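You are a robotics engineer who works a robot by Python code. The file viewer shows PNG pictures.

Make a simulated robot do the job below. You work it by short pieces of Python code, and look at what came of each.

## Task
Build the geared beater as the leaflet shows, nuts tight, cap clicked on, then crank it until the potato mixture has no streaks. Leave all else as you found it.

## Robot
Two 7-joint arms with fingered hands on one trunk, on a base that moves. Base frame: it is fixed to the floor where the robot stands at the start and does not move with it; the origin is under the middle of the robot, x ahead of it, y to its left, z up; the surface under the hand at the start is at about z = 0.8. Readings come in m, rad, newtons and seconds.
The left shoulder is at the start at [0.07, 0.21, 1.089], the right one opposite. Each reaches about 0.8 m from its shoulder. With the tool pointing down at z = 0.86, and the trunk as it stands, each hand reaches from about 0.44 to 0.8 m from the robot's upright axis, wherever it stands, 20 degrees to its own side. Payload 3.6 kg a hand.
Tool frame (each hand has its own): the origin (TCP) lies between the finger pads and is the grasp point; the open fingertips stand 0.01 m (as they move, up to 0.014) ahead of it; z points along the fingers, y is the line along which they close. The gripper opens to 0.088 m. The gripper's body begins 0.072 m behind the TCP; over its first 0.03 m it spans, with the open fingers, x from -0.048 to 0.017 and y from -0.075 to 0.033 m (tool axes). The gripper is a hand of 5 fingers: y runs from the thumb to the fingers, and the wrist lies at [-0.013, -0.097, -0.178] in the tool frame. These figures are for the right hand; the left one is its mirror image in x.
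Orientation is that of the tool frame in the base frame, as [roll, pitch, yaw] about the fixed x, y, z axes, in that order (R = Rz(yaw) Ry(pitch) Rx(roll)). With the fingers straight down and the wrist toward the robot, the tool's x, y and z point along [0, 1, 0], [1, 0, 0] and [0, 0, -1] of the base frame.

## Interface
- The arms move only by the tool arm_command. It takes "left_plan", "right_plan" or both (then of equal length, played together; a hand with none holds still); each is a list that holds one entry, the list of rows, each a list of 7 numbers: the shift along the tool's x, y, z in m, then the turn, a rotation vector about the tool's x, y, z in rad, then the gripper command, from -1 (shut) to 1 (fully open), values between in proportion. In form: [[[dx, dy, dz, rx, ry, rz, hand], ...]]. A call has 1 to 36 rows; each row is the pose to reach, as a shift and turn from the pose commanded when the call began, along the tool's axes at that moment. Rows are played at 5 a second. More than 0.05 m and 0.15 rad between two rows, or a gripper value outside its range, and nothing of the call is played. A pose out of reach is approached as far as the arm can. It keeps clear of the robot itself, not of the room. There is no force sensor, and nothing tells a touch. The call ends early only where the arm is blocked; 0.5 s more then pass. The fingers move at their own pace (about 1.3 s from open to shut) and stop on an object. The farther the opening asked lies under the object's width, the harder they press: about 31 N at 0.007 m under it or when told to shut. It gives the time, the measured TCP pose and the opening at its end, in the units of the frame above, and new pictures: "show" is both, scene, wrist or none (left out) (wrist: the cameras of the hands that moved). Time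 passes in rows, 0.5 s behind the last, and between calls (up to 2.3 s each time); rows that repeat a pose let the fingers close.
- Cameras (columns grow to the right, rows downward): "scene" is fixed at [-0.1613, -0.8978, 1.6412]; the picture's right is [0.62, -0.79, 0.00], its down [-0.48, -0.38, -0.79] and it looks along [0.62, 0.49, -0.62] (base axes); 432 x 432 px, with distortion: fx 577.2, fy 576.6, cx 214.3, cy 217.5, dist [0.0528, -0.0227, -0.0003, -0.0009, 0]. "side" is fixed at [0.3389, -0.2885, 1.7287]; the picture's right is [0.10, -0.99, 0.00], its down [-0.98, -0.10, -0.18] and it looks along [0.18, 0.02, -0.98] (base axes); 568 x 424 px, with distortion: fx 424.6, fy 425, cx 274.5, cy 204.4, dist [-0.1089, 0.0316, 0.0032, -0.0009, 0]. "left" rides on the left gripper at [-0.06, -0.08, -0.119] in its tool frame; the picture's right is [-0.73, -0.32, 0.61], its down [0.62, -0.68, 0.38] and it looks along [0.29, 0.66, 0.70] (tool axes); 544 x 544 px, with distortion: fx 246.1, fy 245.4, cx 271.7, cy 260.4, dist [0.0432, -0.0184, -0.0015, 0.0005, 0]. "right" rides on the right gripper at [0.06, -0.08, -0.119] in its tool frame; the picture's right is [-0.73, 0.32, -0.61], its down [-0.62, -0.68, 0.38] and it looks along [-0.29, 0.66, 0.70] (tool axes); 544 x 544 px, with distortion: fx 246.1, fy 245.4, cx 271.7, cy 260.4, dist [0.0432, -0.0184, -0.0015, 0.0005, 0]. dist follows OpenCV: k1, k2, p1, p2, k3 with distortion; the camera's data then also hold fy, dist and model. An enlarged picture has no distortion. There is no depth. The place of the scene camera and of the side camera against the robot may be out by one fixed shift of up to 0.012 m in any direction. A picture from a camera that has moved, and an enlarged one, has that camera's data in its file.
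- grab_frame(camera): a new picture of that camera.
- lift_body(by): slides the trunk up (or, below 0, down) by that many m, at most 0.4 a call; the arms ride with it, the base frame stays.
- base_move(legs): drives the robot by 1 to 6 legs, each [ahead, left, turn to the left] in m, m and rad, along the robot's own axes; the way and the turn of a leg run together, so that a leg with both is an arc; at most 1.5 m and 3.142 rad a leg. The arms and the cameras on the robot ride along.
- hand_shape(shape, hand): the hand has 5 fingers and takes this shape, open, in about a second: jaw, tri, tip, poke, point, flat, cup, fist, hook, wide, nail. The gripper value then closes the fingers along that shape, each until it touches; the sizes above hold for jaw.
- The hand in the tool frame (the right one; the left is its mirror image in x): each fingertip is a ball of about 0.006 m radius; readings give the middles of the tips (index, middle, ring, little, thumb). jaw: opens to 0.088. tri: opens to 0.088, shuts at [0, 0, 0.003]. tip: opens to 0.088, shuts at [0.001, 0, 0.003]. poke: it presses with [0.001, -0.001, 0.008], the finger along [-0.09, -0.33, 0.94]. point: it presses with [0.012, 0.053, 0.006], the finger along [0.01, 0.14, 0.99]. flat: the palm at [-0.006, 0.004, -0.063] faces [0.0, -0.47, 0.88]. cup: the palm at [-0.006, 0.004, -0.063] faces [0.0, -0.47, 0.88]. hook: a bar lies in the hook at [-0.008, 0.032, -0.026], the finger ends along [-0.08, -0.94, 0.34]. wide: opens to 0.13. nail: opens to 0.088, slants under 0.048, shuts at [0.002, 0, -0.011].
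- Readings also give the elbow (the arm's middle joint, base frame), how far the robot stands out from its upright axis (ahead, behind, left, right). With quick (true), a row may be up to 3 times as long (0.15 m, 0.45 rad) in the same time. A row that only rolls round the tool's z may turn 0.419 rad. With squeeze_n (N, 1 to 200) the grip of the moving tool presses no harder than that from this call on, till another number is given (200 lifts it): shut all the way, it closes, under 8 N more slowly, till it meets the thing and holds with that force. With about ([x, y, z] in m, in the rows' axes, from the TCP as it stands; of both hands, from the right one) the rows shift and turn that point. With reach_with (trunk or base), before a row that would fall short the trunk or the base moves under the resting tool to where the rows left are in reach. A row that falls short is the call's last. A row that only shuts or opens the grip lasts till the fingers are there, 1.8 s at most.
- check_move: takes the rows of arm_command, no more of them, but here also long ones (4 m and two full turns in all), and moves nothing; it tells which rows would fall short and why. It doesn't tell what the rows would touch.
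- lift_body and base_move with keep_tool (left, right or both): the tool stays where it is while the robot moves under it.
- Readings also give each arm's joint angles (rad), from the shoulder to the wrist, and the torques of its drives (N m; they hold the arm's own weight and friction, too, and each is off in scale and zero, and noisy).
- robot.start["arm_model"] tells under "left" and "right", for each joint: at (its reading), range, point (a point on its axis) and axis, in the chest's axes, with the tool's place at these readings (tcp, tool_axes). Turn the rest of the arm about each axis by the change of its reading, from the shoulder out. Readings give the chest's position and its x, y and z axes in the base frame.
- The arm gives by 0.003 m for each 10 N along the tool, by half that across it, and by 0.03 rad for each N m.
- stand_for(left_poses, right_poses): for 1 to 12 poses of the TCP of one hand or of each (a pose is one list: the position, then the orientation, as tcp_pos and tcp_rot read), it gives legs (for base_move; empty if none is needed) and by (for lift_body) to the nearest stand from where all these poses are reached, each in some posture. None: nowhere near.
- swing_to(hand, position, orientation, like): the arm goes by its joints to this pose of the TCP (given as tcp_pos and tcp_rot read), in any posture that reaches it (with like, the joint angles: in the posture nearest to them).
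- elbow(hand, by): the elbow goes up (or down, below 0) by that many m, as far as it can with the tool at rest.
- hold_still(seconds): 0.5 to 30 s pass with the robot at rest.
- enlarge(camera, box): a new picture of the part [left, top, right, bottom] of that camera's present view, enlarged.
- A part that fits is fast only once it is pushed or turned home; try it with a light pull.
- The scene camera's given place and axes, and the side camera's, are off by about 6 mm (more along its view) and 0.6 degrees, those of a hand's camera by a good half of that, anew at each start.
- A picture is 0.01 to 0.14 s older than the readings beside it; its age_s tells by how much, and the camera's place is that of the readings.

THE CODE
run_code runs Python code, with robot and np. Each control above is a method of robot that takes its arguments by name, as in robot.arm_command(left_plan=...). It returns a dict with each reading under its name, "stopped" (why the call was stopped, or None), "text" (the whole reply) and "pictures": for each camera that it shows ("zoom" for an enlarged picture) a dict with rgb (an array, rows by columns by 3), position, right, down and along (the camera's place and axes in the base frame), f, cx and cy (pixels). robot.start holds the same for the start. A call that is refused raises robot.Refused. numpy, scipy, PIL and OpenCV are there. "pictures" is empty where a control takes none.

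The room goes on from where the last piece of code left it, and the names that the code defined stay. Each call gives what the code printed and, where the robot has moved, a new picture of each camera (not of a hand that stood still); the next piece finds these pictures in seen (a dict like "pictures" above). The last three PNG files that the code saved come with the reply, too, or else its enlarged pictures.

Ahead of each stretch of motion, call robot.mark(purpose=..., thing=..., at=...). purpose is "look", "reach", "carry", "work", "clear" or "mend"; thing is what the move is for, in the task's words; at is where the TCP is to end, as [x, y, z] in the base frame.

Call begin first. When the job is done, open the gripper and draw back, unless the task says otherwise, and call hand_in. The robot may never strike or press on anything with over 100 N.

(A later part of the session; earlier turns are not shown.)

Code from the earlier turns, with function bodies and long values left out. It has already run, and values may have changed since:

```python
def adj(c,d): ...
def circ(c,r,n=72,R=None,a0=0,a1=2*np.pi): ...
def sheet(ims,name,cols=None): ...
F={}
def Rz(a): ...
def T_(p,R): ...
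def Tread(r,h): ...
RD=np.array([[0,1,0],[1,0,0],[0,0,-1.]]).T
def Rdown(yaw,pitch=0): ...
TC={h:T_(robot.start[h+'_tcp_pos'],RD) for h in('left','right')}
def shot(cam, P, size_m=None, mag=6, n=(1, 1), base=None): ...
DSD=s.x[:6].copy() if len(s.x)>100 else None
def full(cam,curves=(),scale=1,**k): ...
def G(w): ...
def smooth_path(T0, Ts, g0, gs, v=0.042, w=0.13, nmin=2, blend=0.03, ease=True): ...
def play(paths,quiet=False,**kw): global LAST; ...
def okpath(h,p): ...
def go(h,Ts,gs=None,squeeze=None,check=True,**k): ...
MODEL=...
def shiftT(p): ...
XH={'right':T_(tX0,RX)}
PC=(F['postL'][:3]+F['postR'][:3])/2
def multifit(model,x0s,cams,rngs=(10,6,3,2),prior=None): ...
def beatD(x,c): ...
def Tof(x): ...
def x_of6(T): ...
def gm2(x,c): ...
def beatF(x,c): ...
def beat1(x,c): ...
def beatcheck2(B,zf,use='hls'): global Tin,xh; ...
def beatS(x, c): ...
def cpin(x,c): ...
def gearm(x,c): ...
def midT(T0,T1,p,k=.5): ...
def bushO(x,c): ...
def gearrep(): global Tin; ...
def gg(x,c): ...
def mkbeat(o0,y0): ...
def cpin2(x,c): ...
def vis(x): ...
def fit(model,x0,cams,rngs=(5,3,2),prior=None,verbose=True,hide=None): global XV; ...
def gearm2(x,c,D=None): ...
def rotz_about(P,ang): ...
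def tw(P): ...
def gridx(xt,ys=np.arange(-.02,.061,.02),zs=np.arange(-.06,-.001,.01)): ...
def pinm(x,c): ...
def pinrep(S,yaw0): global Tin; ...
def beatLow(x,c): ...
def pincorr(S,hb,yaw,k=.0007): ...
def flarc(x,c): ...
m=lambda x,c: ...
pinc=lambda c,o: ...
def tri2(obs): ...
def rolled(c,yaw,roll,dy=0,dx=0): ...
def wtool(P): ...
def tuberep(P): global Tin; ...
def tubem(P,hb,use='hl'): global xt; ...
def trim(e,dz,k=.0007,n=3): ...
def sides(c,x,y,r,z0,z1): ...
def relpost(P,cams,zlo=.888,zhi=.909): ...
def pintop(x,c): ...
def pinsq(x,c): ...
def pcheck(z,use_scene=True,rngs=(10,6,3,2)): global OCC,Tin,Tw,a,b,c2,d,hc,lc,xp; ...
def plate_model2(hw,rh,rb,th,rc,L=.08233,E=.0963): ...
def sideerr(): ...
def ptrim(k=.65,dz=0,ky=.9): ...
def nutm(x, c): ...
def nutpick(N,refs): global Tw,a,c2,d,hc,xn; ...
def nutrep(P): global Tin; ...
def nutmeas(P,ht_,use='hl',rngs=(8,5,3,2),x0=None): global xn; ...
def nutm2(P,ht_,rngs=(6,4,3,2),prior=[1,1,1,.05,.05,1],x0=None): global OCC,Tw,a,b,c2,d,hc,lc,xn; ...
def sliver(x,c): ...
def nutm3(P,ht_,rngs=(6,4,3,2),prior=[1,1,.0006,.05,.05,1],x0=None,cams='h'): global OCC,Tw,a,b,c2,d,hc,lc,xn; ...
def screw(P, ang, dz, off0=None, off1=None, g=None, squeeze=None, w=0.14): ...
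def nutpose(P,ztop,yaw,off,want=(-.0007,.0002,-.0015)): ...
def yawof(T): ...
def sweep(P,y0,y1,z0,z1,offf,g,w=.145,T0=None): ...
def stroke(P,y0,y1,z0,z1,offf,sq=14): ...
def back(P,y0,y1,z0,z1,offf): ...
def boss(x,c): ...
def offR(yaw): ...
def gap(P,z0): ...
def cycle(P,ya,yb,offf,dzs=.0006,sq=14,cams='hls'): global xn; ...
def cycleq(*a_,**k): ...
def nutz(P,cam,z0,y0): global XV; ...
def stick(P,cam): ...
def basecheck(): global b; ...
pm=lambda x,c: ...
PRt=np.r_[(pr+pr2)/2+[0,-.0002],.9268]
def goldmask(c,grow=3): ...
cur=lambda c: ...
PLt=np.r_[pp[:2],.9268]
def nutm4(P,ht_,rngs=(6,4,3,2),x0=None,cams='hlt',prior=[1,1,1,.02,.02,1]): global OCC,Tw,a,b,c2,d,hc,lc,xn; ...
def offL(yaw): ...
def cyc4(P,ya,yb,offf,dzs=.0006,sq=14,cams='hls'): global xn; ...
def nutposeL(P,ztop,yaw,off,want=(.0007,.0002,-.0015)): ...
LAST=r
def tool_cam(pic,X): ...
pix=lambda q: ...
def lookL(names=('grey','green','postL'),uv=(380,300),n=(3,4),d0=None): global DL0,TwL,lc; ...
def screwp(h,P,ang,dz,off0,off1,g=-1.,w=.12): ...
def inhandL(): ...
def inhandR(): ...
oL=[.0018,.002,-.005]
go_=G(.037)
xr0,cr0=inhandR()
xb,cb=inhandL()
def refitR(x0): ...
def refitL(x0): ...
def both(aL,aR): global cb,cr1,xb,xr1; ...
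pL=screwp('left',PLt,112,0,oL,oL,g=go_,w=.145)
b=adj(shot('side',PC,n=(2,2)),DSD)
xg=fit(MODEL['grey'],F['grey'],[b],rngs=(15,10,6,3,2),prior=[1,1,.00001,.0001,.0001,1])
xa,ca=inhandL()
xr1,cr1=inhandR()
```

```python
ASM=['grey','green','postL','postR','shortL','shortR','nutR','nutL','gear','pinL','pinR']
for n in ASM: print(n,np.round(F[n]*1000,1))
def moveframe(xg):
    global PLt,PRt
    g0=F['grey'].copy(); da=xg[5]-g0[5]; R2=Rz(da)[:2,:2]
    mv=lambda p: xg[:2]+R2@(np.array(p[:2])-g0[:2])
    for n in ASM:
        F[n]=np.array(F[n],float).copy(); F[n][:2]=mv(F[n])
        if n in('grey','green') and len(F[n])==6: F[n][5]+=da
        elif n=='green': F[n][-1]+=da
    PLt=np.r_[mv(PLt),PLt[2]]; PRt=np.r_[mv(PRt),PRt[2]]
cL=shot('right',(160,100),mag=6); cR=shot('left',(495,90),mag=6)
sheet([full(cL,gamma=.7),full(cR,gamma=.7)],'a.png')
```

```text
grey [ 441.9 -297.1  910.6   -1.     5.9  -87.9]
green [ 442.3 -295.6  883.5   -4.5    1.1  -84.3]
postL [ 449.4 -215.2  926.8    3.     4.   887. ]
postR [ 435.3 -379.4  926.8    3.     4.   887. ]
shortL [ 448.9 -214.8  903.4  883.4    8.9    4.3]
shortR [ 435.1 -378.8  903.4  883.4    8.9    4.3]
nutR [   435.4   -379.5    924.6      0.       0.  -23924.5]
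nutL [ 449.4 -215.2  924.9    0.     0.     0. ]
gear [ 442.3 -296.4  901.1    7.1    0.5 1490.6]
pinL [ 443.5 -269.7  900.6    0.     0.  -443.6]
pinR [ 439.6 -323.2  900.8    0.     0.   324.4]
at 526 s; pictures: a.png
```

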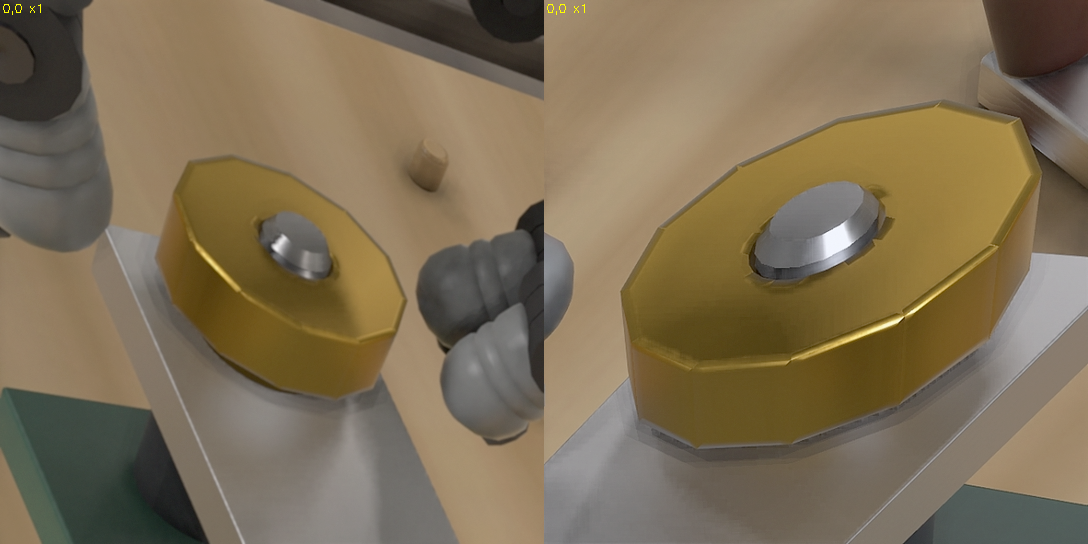

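```python
moveframe(xg); print(PLt,PRt)
robot.mark(purpose='work',thing='brass nut (left)',at=TC['left'][:3,3].round(4).tolist())
play({'left':[(TC['left'].copy(),-1.)],'right':[(shiftT([-.002,.0011,0])@TC['right'],-1.)]},squeeze_n=26)
xa,ca=refitL(xa)
oL=[.0022,.0024,-.005]
def turnL(a):
    global xb,cb
    p=screwp('left',PLt,a,0,oL,oL,w=.10); assert okpath('left',p); play({'left':p})
    xb,cb=refitL(xb)
    print(LAST['left_joint torques'], LAST['right_joint torques'],LAST['left_fingertips'])
    print('in hand L',np.degrees(xb[5])%30,'world',(np.degrees(xb[5])+yawof(Tread(LAST,'left')))%30,'hand yaw',yawof(TC['left']))
    sheet([full(ca,nutm(xa,ca),gamma=.7),full(cb,nutm(xb,cb),gamma=.7)],'a.png')
print('in hand L',np.degrees(xa[5])%30)
xb=xa.copy(); turnL(-50)
```

```text
[ 0.4497 -0.2152  0.9268] [ 0.4338 -0.3792  0.9268]
left t 526.5 cmd [ 446.6882 -217.8832  928.2   ] read-cmd mm [0.9 0.9 1.6] mrad [ 3.  3. -3.] w 0.0216
right t 526.5 cmd [ 430.3245 -382.5737  925.7887] read-cmd mm [1.2 0.7 1.8] mrad [4. 0. 4.] w 0.0227
best 0.58 [  -0.96   -0.48    2.62    1.86    4.68 -146.6 ]
in hand L 21.60048041175124
left t 529.3 cmd [ 446.746  -217.1593  928.2   ] read-cmd mm [-6.8 -3.5 -0.2] mrad [-3.  3. -4.] w 0.0133
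best 0.13 [  -1.23    1.56    2.42    6.29   -1.89 -102.66]
[15.84, 7.39, 6.61, -4.41, -1.91, -1.44, -0.31] [4.73, -0.46, 6.07, -1.3, -0.42, -0.01, -0.06] [[-0.0061, 0.0046, -0.0001], [0.0105, 0.0147, 0.0032], [0.0216, -0.004, -0.0553], [0.0313, -0.005, -0.0601], [-0.0074, -0.0051, -0.0011]]
in hand L 24.11783395880742 world 18.869975717109938 hand yaw -64.99999999999999
at 529 s; pictures: scene, right, left, side, a.png
```

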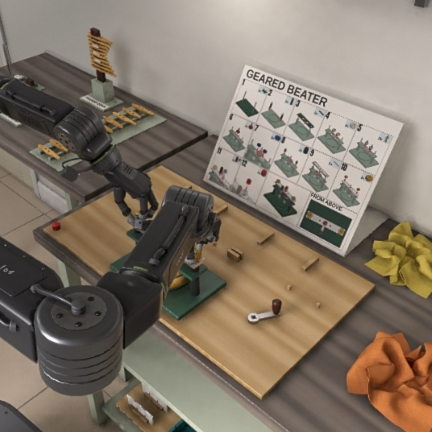

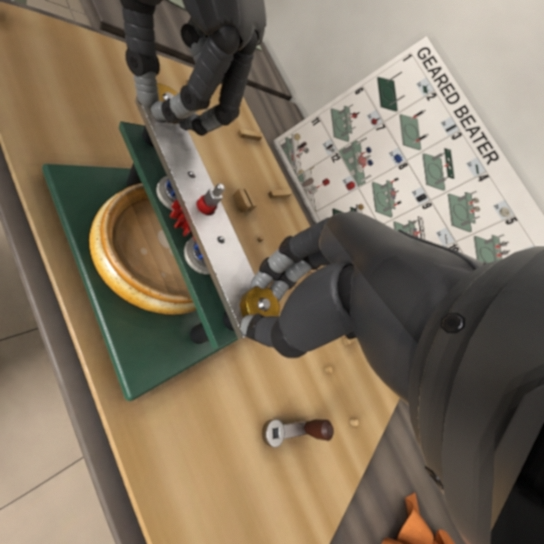

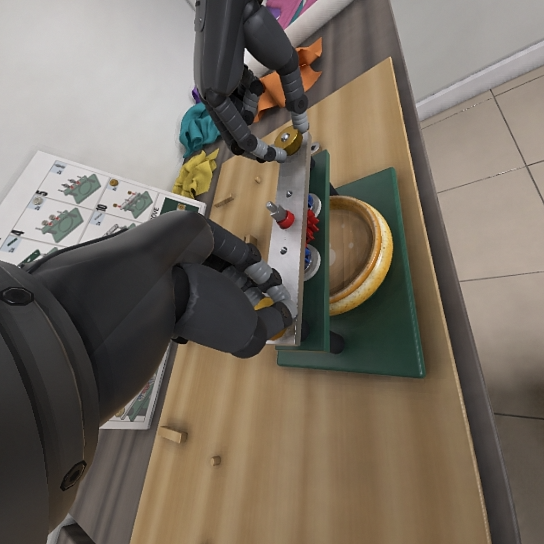

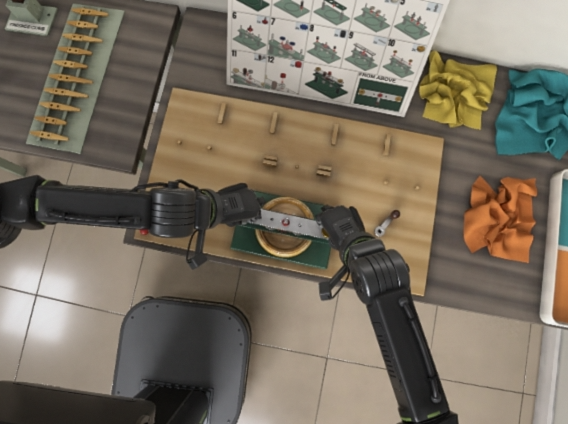

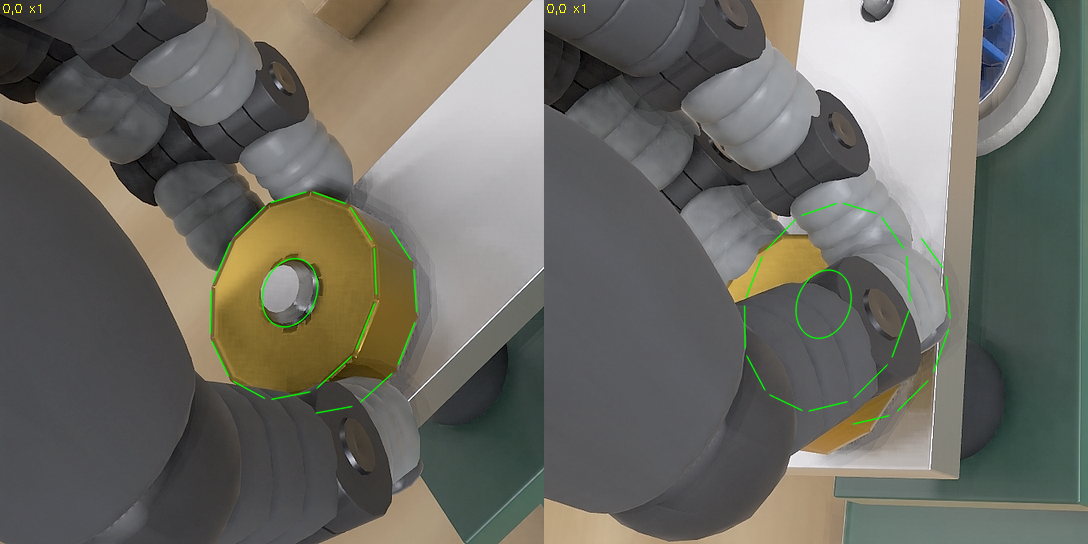

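```python
play({'left':[(TC['left'].copy(),go_)]})
b=adj(shot('side',PC,n=(2,2)),DSD)
xg=fit(MODEL['grey'],F['grey'],[b],rngs=(15,10,6,3,2),prior=[1,1,.00001,.0001,.0001,1]); print((xg-F['grey'])*1000)
xb,cb=inhandL()
print('world yaw L',(np.degrees(xb[5])+yawof(Tread(LAST,'left')))%30, LAST['right_width'])
sheet([full(cb,nutm(xb,cb),gamma=.7),full(b,MODEL['grey'](xg,b),.6,gamma=.7)],'a.png')
```

```text
left t 531.1 cmd [ 446.746  -217.1593  928.2   ] read-cmd mm [-0.9 -0.5  0.2] mrad [1. 5. 2.] w 0.0382
fit [ 442.1  -296.03  910.61   -1.01    5.92 -112.39] med|r| 0.37 n 310
[  0.7465   0.9666   0.0001  -0.0001  -0.0017 -13.6212]
best 0.61 [ -1.5    2.5    3.91   6.54   5.02 266.18]
world yaw L 10.345830373243004 0.0155
at 531 s; pictures: scene, left, side, a.png
```

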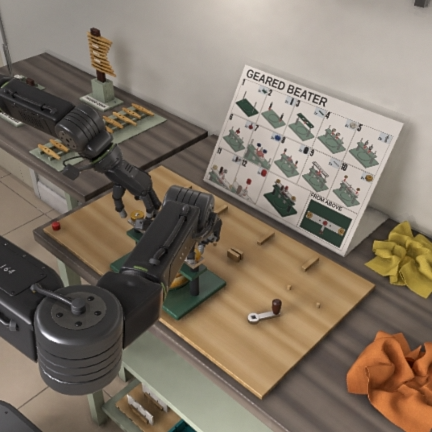

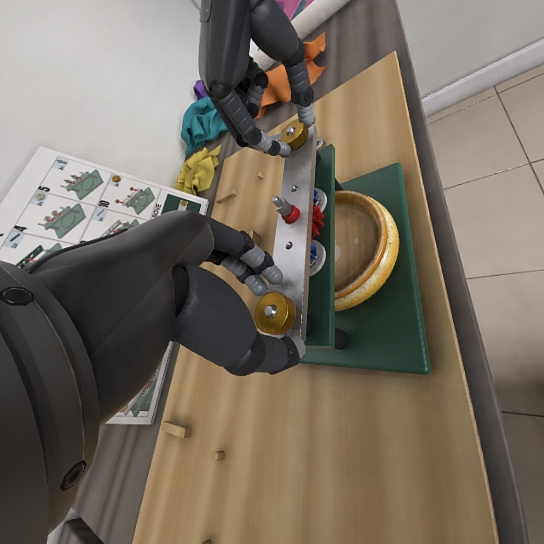

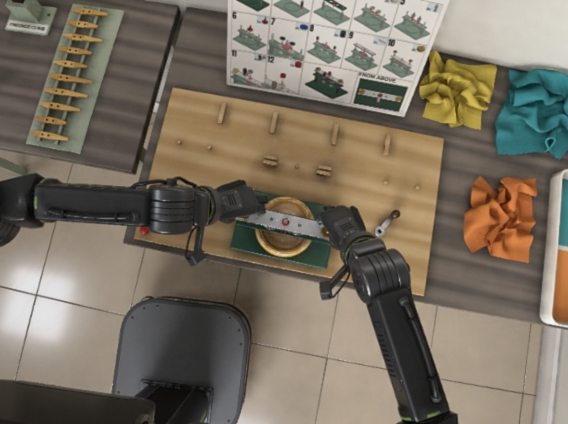

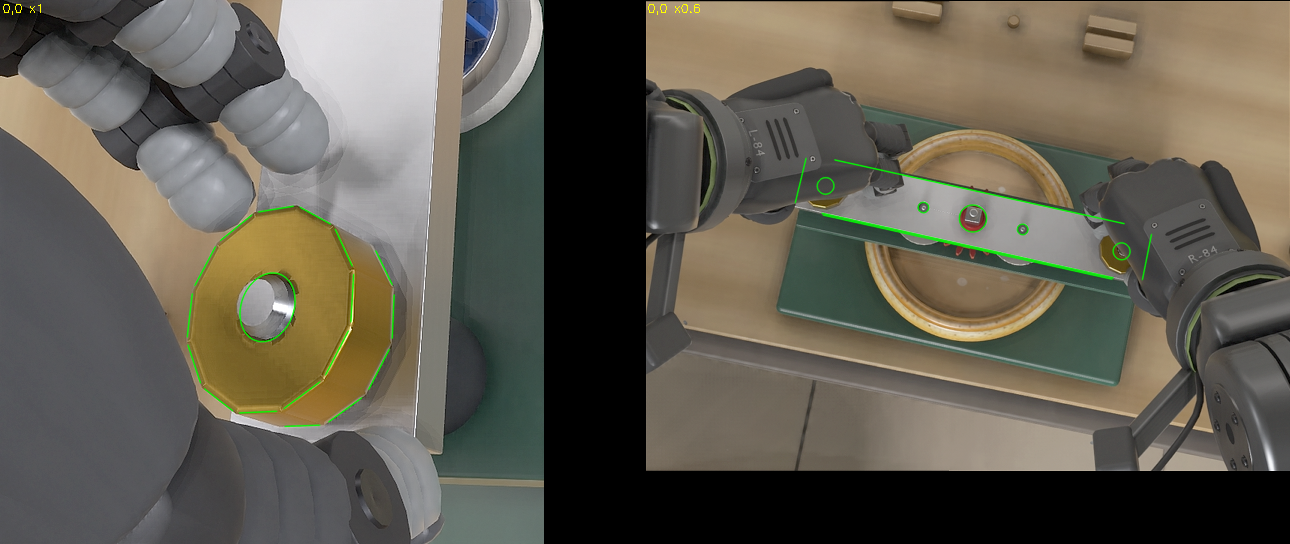

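```python
moveframe(xg)
play({'left':[(shiftT([.0008,.0012,0])@TC['left'],go_),(shiftT([.0015,.0023,0])@TC['left'],go_)]},quiet=True)
play({'left':[(TC['left'].copy(),-1.)]},squeeze_n=32)
xa,ca=refitL([0,0,.0035]); print('in hand L',np.degrees(xa[5])%30,'world',(np.degrees(xa[5])+yawof(Tread(LAST,'left')))%30)
TwL=shiftT([0,0,0])@TC['left']; oL=(PLt-TC['left'][:3,3])-np.r_[(Rz(np.radians(yawof(TC['left'])))@np.r_[xa[:2],0])[:2],0]; oL[2]=-.005; print(oL)
xb=xa.copy(); turnL(-22)
```

```text
left t 533.8 cmd [ 448.246  -214.8593  928.2   ] read-cmd mm [-3.4 -0.   0.2] mrad [-1.  4.  3.] w 0.0159
best 0.46 [   1.38    0.96    3.28   -0.78    4.53 -203.05]
in hand L 18.36599404907247 world 13.518705429464276
[ 0.0019  0.0014 -0.005 ]
left t 535.6 cmd [ 448.6682 -214.3752  928.2   ] read-cmd mm [-2.3 -1.5  0.2] mrad [-4.  1. -1.] w 0.0176
best 0.28 [ -0.37   1.77   2.91  -4.18  11.9  429.67]
[15.4, 1.87, 7.7, -0.82, -0.6, 0.49, -0.13] [4.06, -2.07, 5.59, 0.0, 0.01, 0.14, -0.09] [[-0.0042, 0.0162, 0.0027], [0.0107, 0.0145, 0.0024], [0.0211, -0.0042, -0.0549], [0.0315, -0.0051, -0.0591], [-0.008, -0.0108, 0.0013]]
in hand L 24.618382924860136 world 27.540673524766596 hand yaw -87.0
at 536 s; pictures: scene, left, side, a.png
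```

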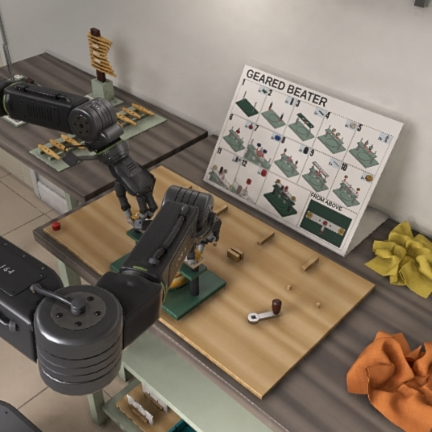

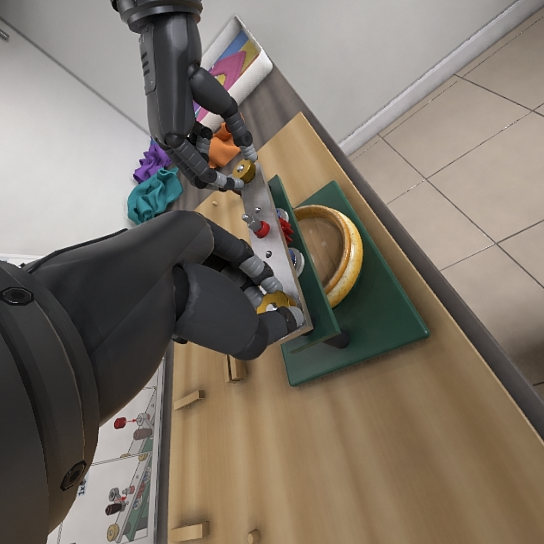

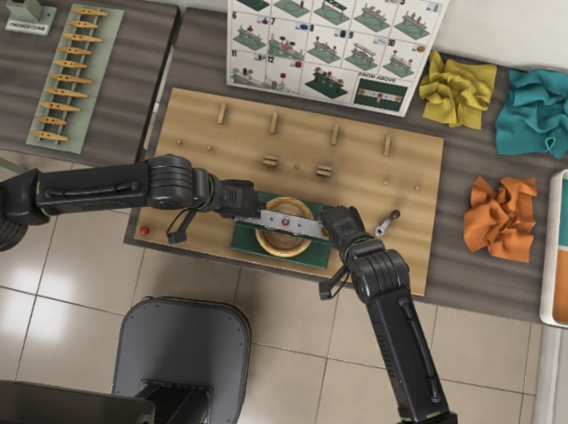

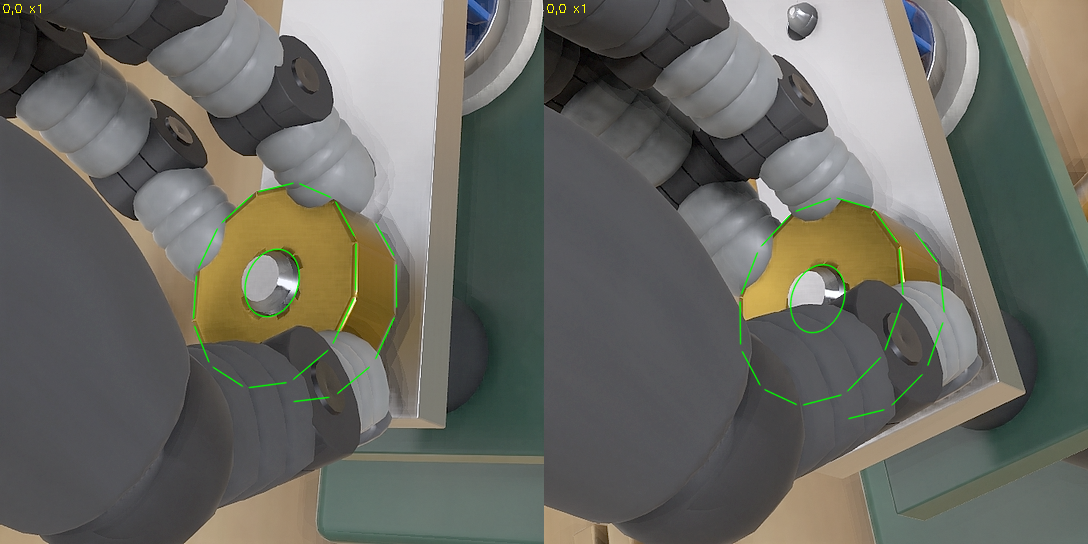

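```python
play({'left':[(TC['left'].copy(),go_)]},quiet=True)
b=adj(shot('side',PC,n=(2,2)),DSD)
xg=fit(MODEL['grey'],F['grey'],[b],rngs=(15,10,6,3,2),prior=[1,1,.00001,.0001,.0001,1]); print((xg-F['grey'])*1000); moveframe(xg)
oL=np.array([.0018,.0023,-.005])
Tn=nutposeL(PLt,.9243,-16,oL,want=(-.0018,-.0003,-.002))
p=screwp('left',PLt,71,0,oL,oL,g=go_,w=.14); dl=Tn[:3,3]-p[-1][0][:3,3]; print(dl*1000)
p=[(shiftT(dl*(i+1)/len(p))@T,g) for i,(T,g) in enumerate(p)]
assert okpath('left',p); play({'left':p})
xa,ca=inhandL(); print('world yaw L',(np.degrees(xa[5])+yawof(Tread(LAST,'left')))%30)
cL=shot('right',(165,100),mag=6); cR=shot('left',(495,90),mag=6)
sheet([full(ca,nutm(xa,ca),gamma=.7),full(cL,gamma=.7),full(cR,gamma=.7)],'a.png')
```

```text
fit [ 442.04 -295.95  910.61   -1.01    5.92 -111.33] med|r| 0.38 n 309
[-0.0609  0.0747  0.0001  0.0001 -0.0017  1.0602]
[ 3.1491  1.825  -0.9   ]
left t 540.7 cmd [ 450.3904 -214.9056  927.3   ] read-cmd mm [ 1.4 -0.2 -0.2] mrad [ 2.  0. -2.] w 0.037
best 0.73 [ -3.54  -3.36   5.05   2.49  -3.8  206.72]
world yaw L 25.755525956289915
at 541 s; pictures: scene, left, side, a.png
```

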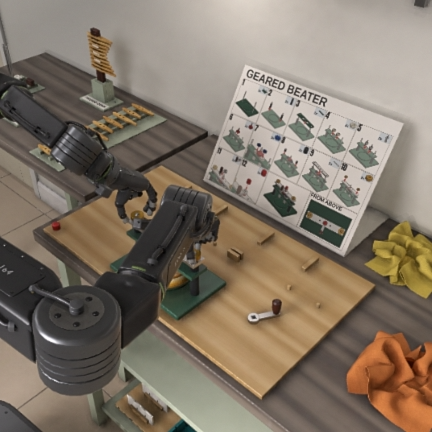

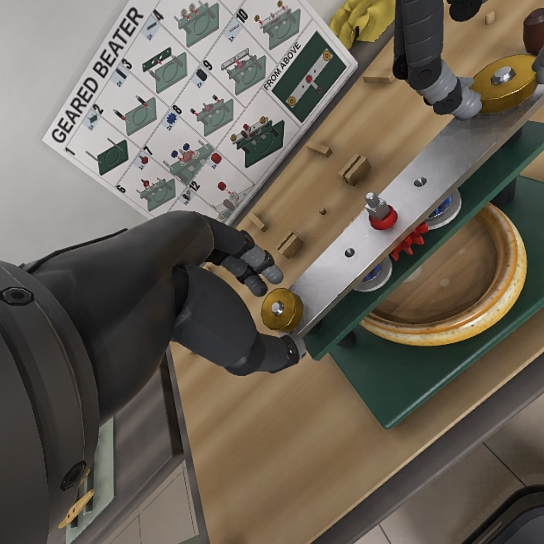

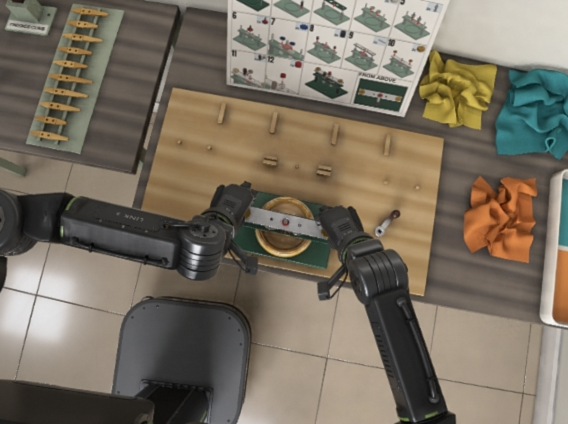

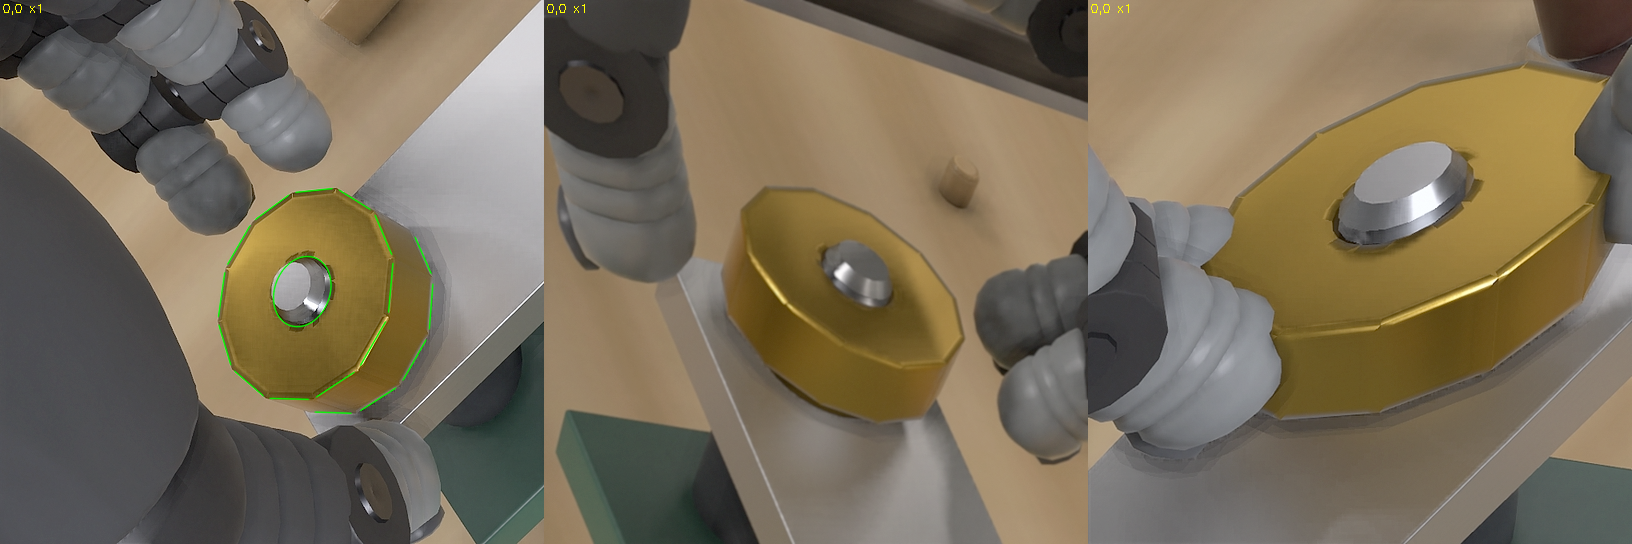

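```python
def stickout(cam,P,x0=None,show=None):
    cam=dict(cam); cam['mask']=goldmask(cam)
    if x0 is None:
        # start from the gold blob's place in the picture
        im=cam['rgb'].astype(float); m=(im[...,0]>1.8*im[...,2]+10)&(im[...,1]>1.5*im[...,2]+8)&(im[...,2]<60)
        ys,xs=np.nonzero(m); q=np.array([np.median(xs),np.median(ys)]); Pm=P-[0,0,.006]
        dist=(Pm-cam['position'])@cam['along']; ray=cam['along']+cam['right']*(q[0]-cam['cx'])/cam['f']+cam['down']*(q[1]-cam['cy'])/cam['f']
        x0=cam['position']+ray*dist+[0,0,.004]
    x=multifit(nutm,[np.r_[np.array(x0)+dd,0,0,y] for y in np.radians([0,7.5,15,22.5]) for dd in ([0,0,0],[0,0,.001],[0,0,-.001])],[cam],rngs=(16,10,6,3,2),prior=[.003,.003,.003,.003,.003,1])
    c0=dict(cam); c0['mask']=None
    m=lambda y,c:[circ(x[:3]+[y[1],y[2],y[0]],.00295)]
    y=multifit(m,[[h_,0,0] for h_ in(.0015,.002,.0025,.003)],[c0],rngs=(4,3,2),prior=[1,.00005,.00005])
    print('stick',y[0]*1000)
    return full(cam,nutm(x,cam)+m(y,cam),gamma=.7)
cLo=shot('left',(282,308),mag=6); cRo=shot('right',(262,302),mag=6)
ims=[stickout(cL,PLt),stickout(cLo,PLt),stickout(cR,PRt),stickout(cRo,PRt)]
sheet(ims,'a.png',2)
```

```text
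best 0.57 [ 449.08 -217.56  922.02   -3.6     1.65 -580.26]
best 0.85 [ 2.3  -0.01  0.01]
stick 2.2983675328495803
best 0.74 [ 447.71 -214.29  930.88    1.77   -0.39  -70.98]
best 0.98 [ 2.24  0.02 -0.03]
stick 2.2360134178990894
best 0.57 [ 430.33 -374.81  928.98    1.53    2.12  453.91]
best 0.88 [ 2.51  0.01 -0.01]
stick 2.5107366974541394
best 0.42 [ 432.4  -378.35  921.35   -0.43   -0.17  439.42]
best 0.97 [ 2.48 -0.    0.02]
stick 2.4835683244346747
at 541 s; pictures: a.png
```

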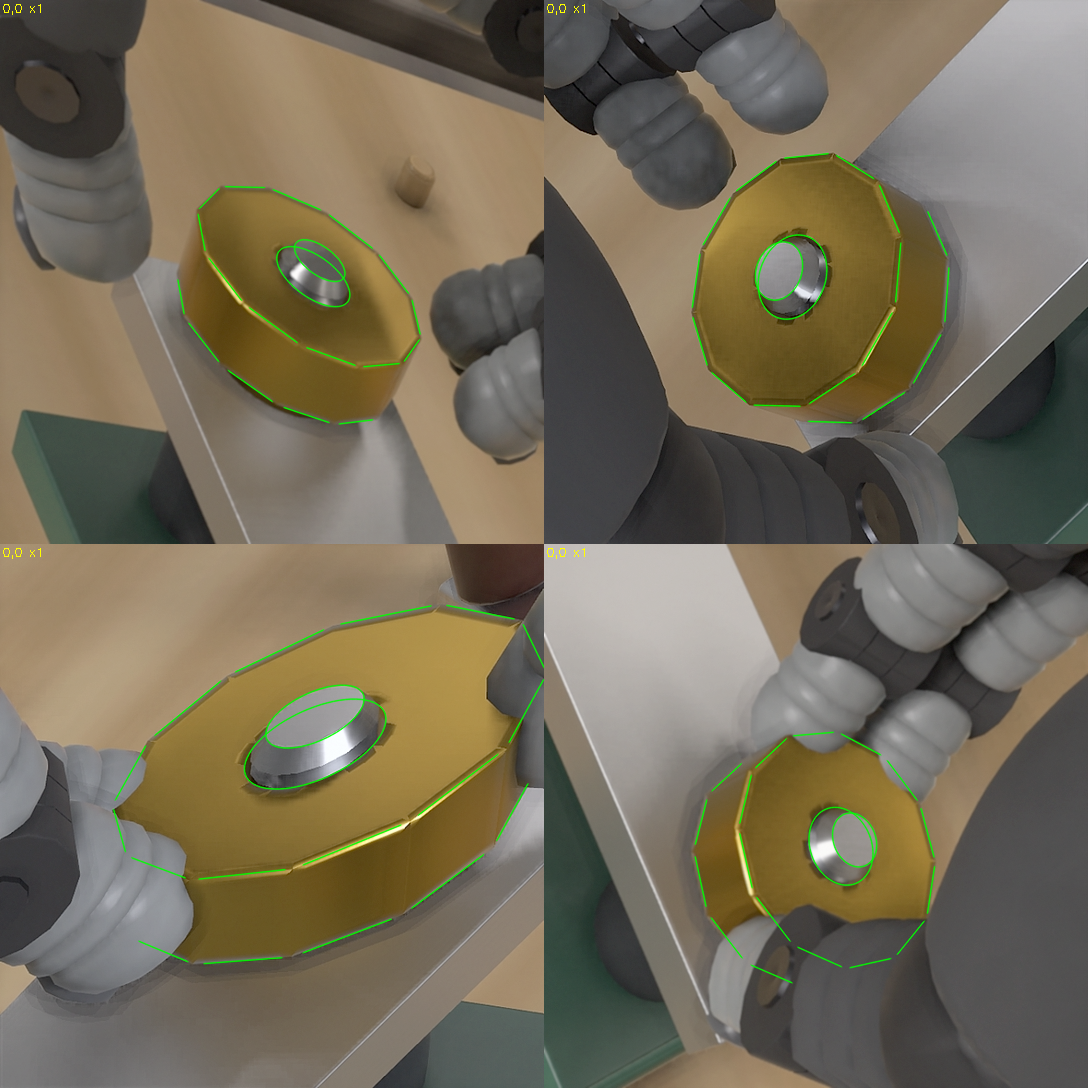

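```python
play({'left':[(TC['left'].copy(),-1.)]},squeeze_n=28)
xa,ca=refitL([-.002,-.0025,.0035]); print('in hand L',np.degrees(xa[5])%30,'world',(np.degrees(xa[5])+yawof(Tread(LAST,'left')))%30,LAST['left_fingertips'])
oL=np.array([.002,.0022,-.005])
xb=xa.copy(); turnL(-45)
```

```text
left t 542.1 cmd [ 450.3904 -214.9056  927.3   ] read-cmd mm [ 1.6  0.  -0.5] mrad [ 1. -2. -1.] w 0.0188
best 0.55 [ -2.77  -3.02   4.2   19.22   5.29 214.2 ]
in hand L 12.272973114677004 world 26.2416419613758 [[-0.0088, 0.0139, 0.0035], [0.0077, 0.0124, 0.0022], [0.0217, -0.0058, -0.0484], [0.0303, -0.0071, -0.0533], [-0.0006, -0.019, 0.0013]]
left t 544.7 cmd [ 451.1963 -216.055   927.3   ] read-cmd mm [0.4 1.8 0. ] mrad [-1.  1.  1.] w 0.0134
best 0.5 [ -1.7   -2.77   4.79   8.05  11.28 231.29]
[15.16, -1.31, 9.88, 0.54, -0.33, 1.42, 0.01] [5.32, -1.75, 6.72, -1.78, -0.76, 0.58, 0.0] [[-0.0104, 0.0135, 0.0027], [0.0118, 0.008, 0.0025], [0.021, -0.0039, -0.0548], [0.0306, -0.0037, -0.0586], [-0.0002, -0.015, 0.0016]]
in hand L 13.2517962030731 world 12.30079037275356 hand yaw -61.0
at 545 s; pictures: scene, left, side, a.png
```

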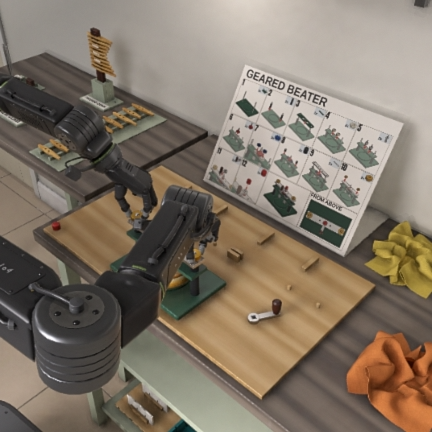

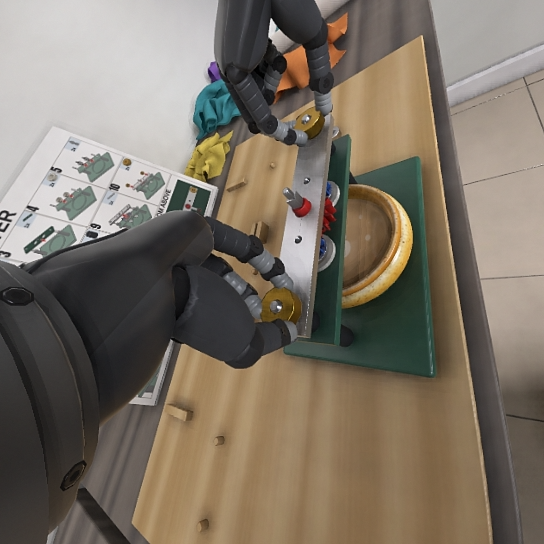

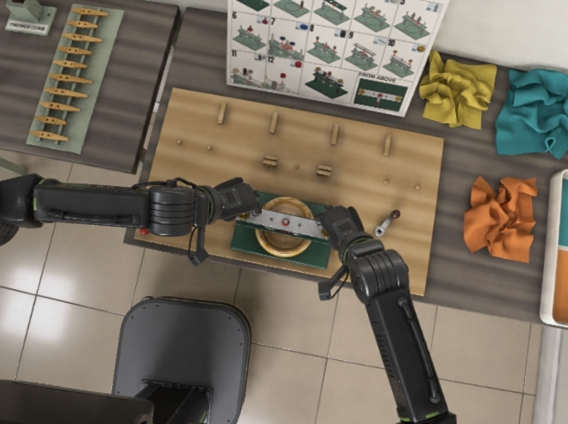

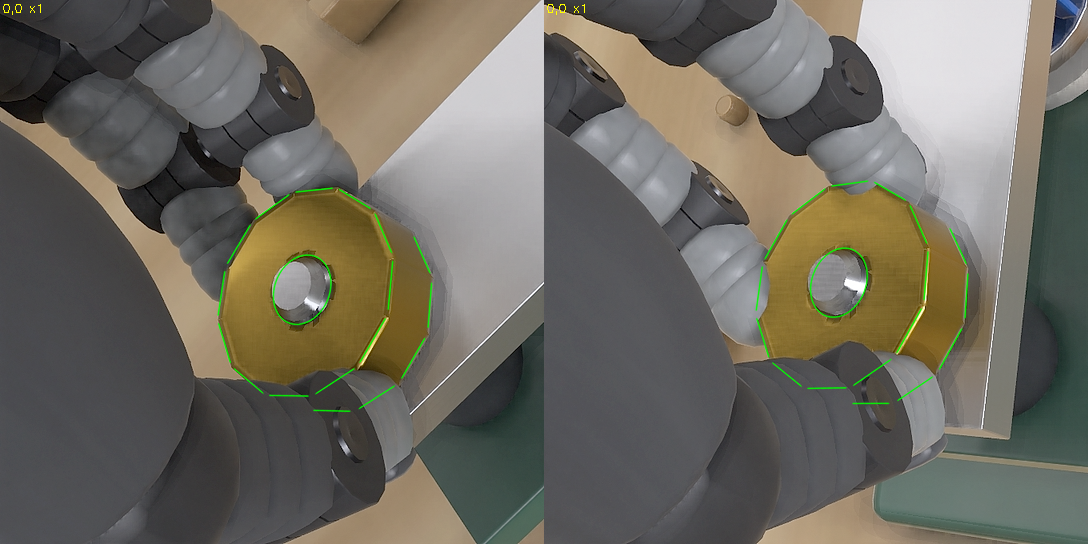

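```python
xa,ca=xb.copy(),cb; turnL(-35)
cLo=shot('left',(280,305),mag=6); im=stickout(cLo,PLt)
sheet([full(cb,nutm(xb,cb),gamma=.7),im],'a.png')
```

```text
left t 547.3 cmd [ 451.1009 -217.154   927.3   ] read-cmd mm [-2.8 -6.7  1.1] mrad [-8.  1. -0.] w 0.0025
best 0.29 [ -5.4   -3.32   7.34   0.93  16.7  202.46]
[13.99, 6.05, 4.37, 0.26, -0.35, -2.3, -0.19] [4.74, -1.05, 6.05, -1.54, -0.76, 0.04, -0.14] [[-0.0082, 0.0085, 0.0044], [0.0062, 0.0103, 0.0053], [0.021, -0.0039, -0.0548], [0.0306, -0.0037, -0.0586], [0.0027, 0.0115, -0.0075]]
in hand L 11.600322976989212 world 5.584266128115559 hand yaw -96.0
best 0.5 [ 446.66 -213.24  930.31    0.67   -0.67  108.85]
best 0.97 [ 2.41 -0.02 -0.02]
stick 2.4148348091077314
at 547 s; pictures: scene, left, side, a.png
```

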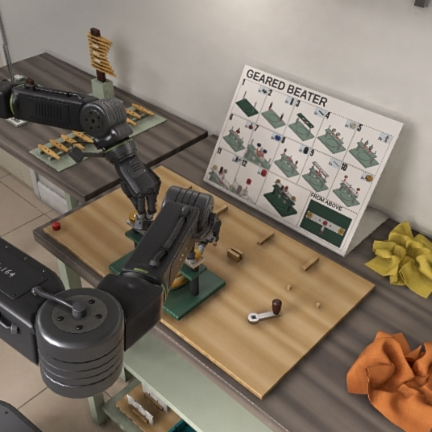

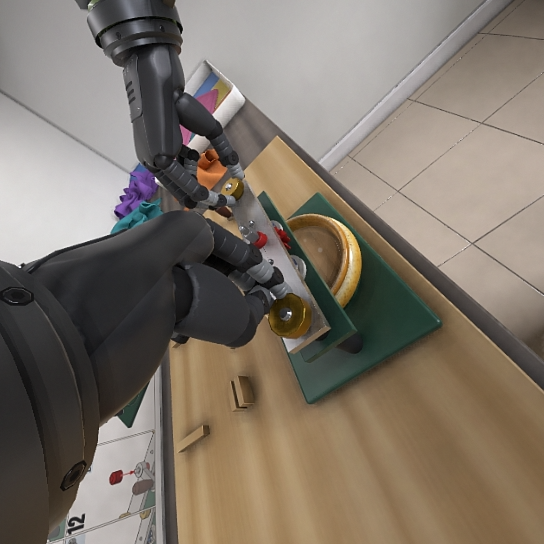

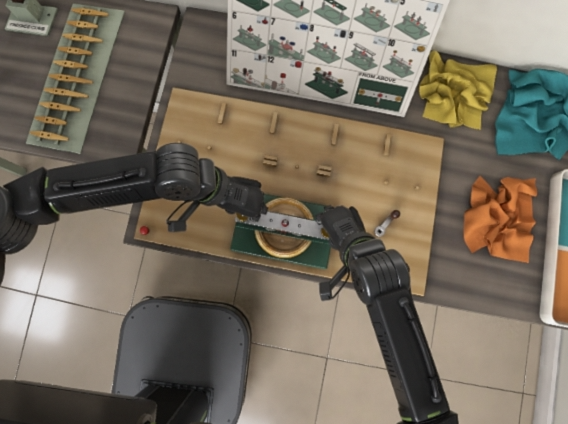

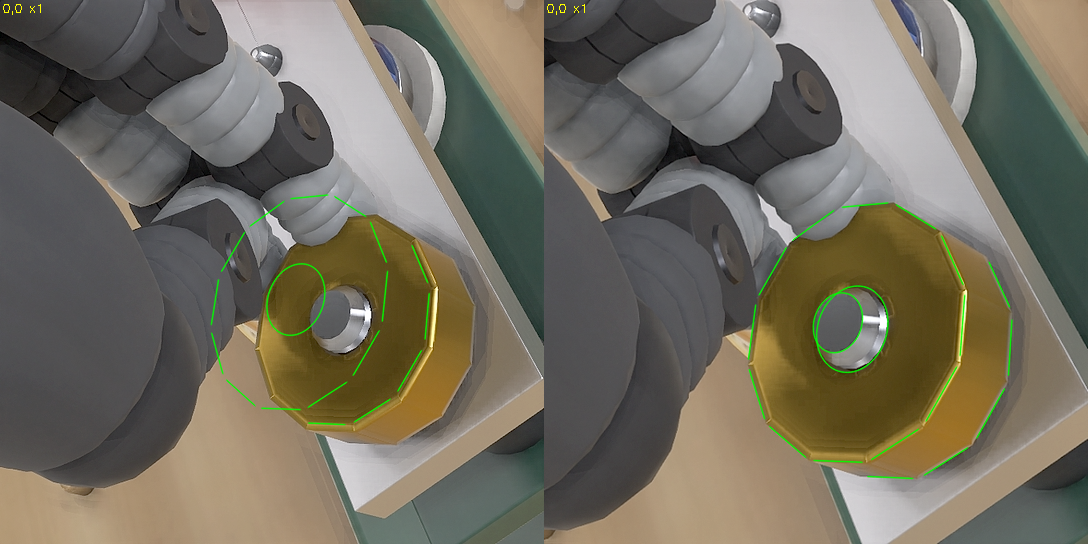

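```python
T0=TC['left'].copy()
Tcap=T_(np.array([.404,.005,.93]),Rdown(-60,0))
robot.mark(purpose='clear',thing='brass nut (left)',at=Tcap[:3,3].round(4).tolist())
pL=[(shiftT([-.002,-.005,.003])@T0,-1.),(shiftT([-.003,-.007,.010])@T0,-1.)]
pL+=smooth_path(pL[-1][0],[shiftT([-.003,-.004,.04])@T0,midT(T0,Tcap,[.44,-.16,.975],.25),Tcap],-1.,[-.6,G(.034),G(.034)],blend=.02)
assert okpath('left',pL)
play({'left':pL,'right':[(TC['right'].copy(),-1.)]*6+[(TC['right'].copy(),go_)]})
b=adj(shot('side',PC,n=(2,2)),DSD)
xg=fit(MODEL['grey'],F['grey'],[b],rngs=(15,10,6,3,2),prior=[1,1,.00001,.0001,.0001,1]); print((xg-F['grey'])*1000); moveframe(xg); print(PLt,PRt)
xs=multifit(nutm,[np.r_[PLt[:2],.9244,0,0,y] for y in np.radians([0,7.5,15,22.5])],[dict(b,mask=None)],rngs=(4,3,2),prior=[.001,.001,.00001,.001,.001,1]); print('left nut yaw',np.degrees(xs[5])%30)
sheet([full(b,MODEL['grey'](xg,b)+nutm(xs,b),1,gamma=.7)],'a.png')
```

```text
left t 550.9 cmd [404.   5. 930.] read-cmd mm [-0.1 -0.6 -1.7] mrad [-5. -1. -1.] w 0.0329
right t 550.9 cmd [ 430.3245 -382.5737  925.7887] read-cmd mm [0.2 0.8 1.4] mrad [3. 1. 2.] w 0.0384
fit [ 440.45 -295.43  910.61   -1.      5.92  -93.4 ] med|r| 0.4 n 369
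[-1.5927  0.523   0.0002  0.0009 -0.0016 17.9341]
[ 0.4483 -0.2136  0.9268] [ 0.4333 -0.3777  0.9268]
best 0.63 [ 447.47 -213.91  924.4     0.03   -0.03  433.49]
left nut yaw 24.83709078919126
at 551 s; pictures: scene, right, left, side, a.png
```

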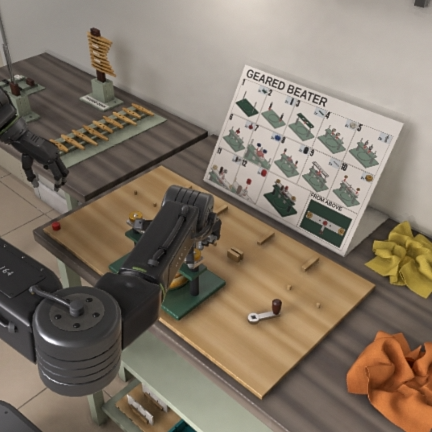

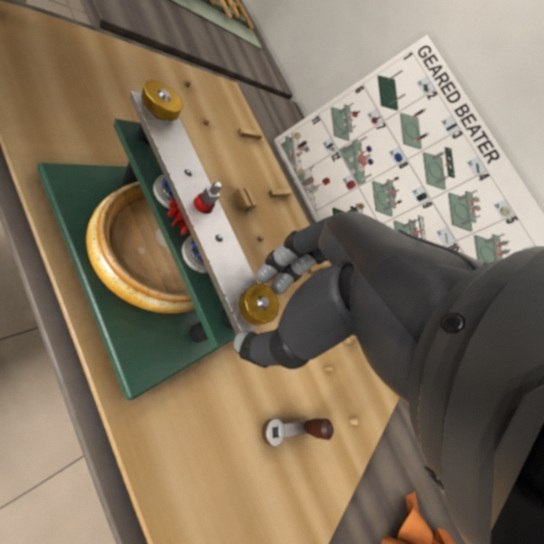

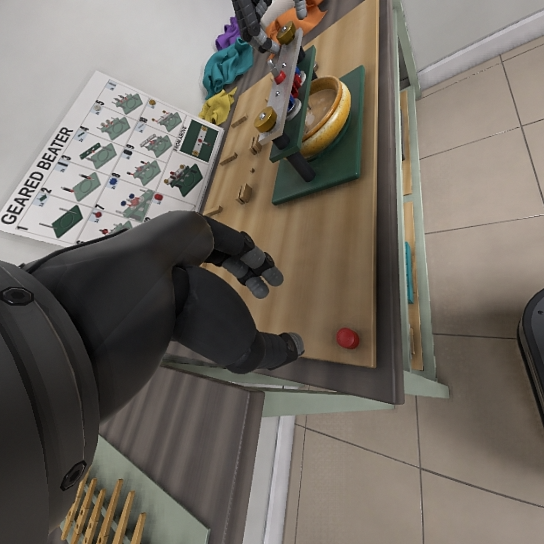

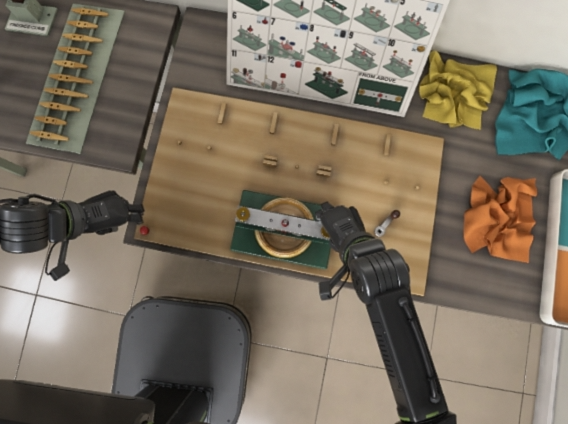

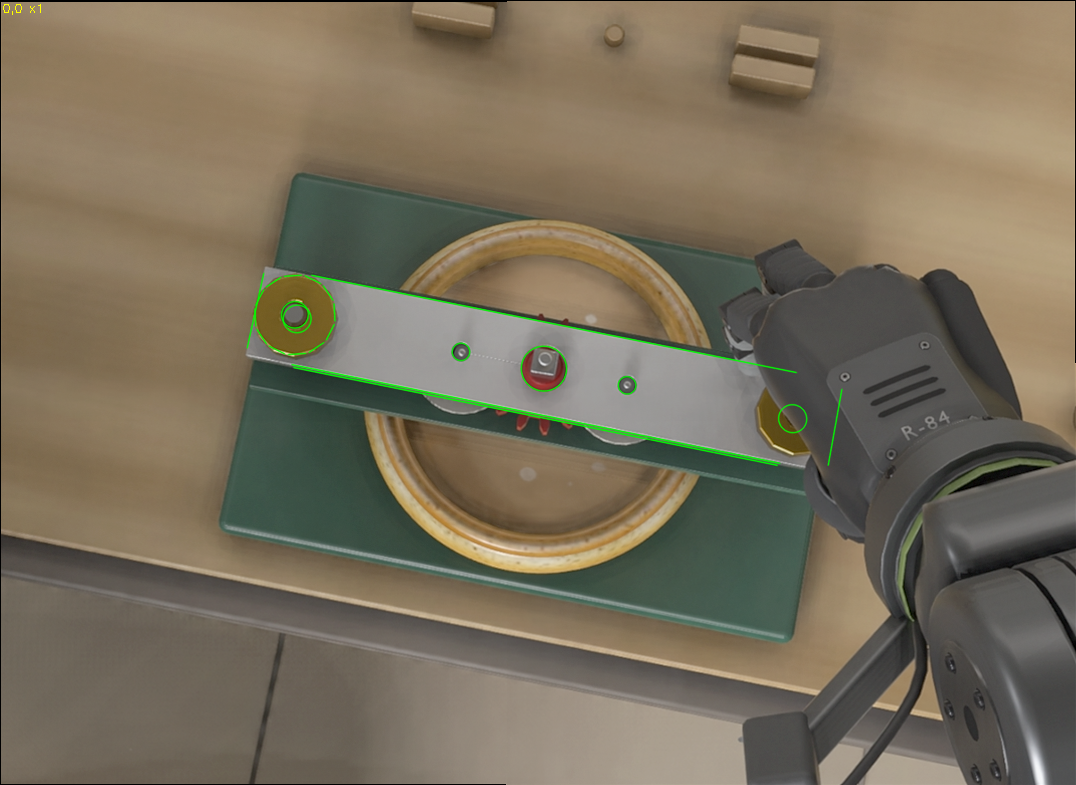

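```python
PLt=np.array([.4478,-.2138,.9268]); F['postL'][:2]=PLt[:2]; F['nutL'][:3]=[PLt[0],PLt[1],.9244]
T0=TC['right'].copy(); ZN=.9244
Tg=nutpose(PLt,ZN,80,offL(80),want=(-.0003,.0002,-.002))
robot.mark(purpose='reach',thing='brass nut (left)',at=Tg[:3,3].round(4).tolist())
go('right',[shiftT([0,0,.03])@T0,midT(T0,Tg,(T0[:3,3]+Tg[:3,3])/2+[0,0,.05],.5),shiftT([0,0,.03])@Tg,shiftT([0,0,.012])@Tg,Tg],blend=.014)
xr0,cr0=refitR([0,0,.003]); print('R in hand',np.degrees(xr0[5])%30,'world',(np.degrees(xr0[5])+yawof(Tread(LAST,'right')))%30,LAST['right_joint torques'])
im=stickout(shot('right',(262,305),mag=6),PLt)
sheet([full(cr0,nutm(xr0,cr0),gamma=.7),im],'a.png')
```

```text
right t 553.5 cmd [ 447.5365 -219.2782  924.45  ] read-cmd mm [-0.6  0.6  3.6] mrad [3. 6. 3.] w 0.0381
best 0.55 [  0.34   1.45   2.59   5.97 -22.37 296.01]
R in hand 16.959944340173504 world 7.127861982876652 [8.83, -1.15, 5.86, -0.02, 0.21, 0.43, 0.04]
best 0.46 [ 447.26 -211.73  922.49    4.13    1.84  636.22]
best 0.82 [ 2.32 -0.11  0.1 ]
stick 2.3164987830585906
at 553 s; pictures: scene, right, side, a.png
```

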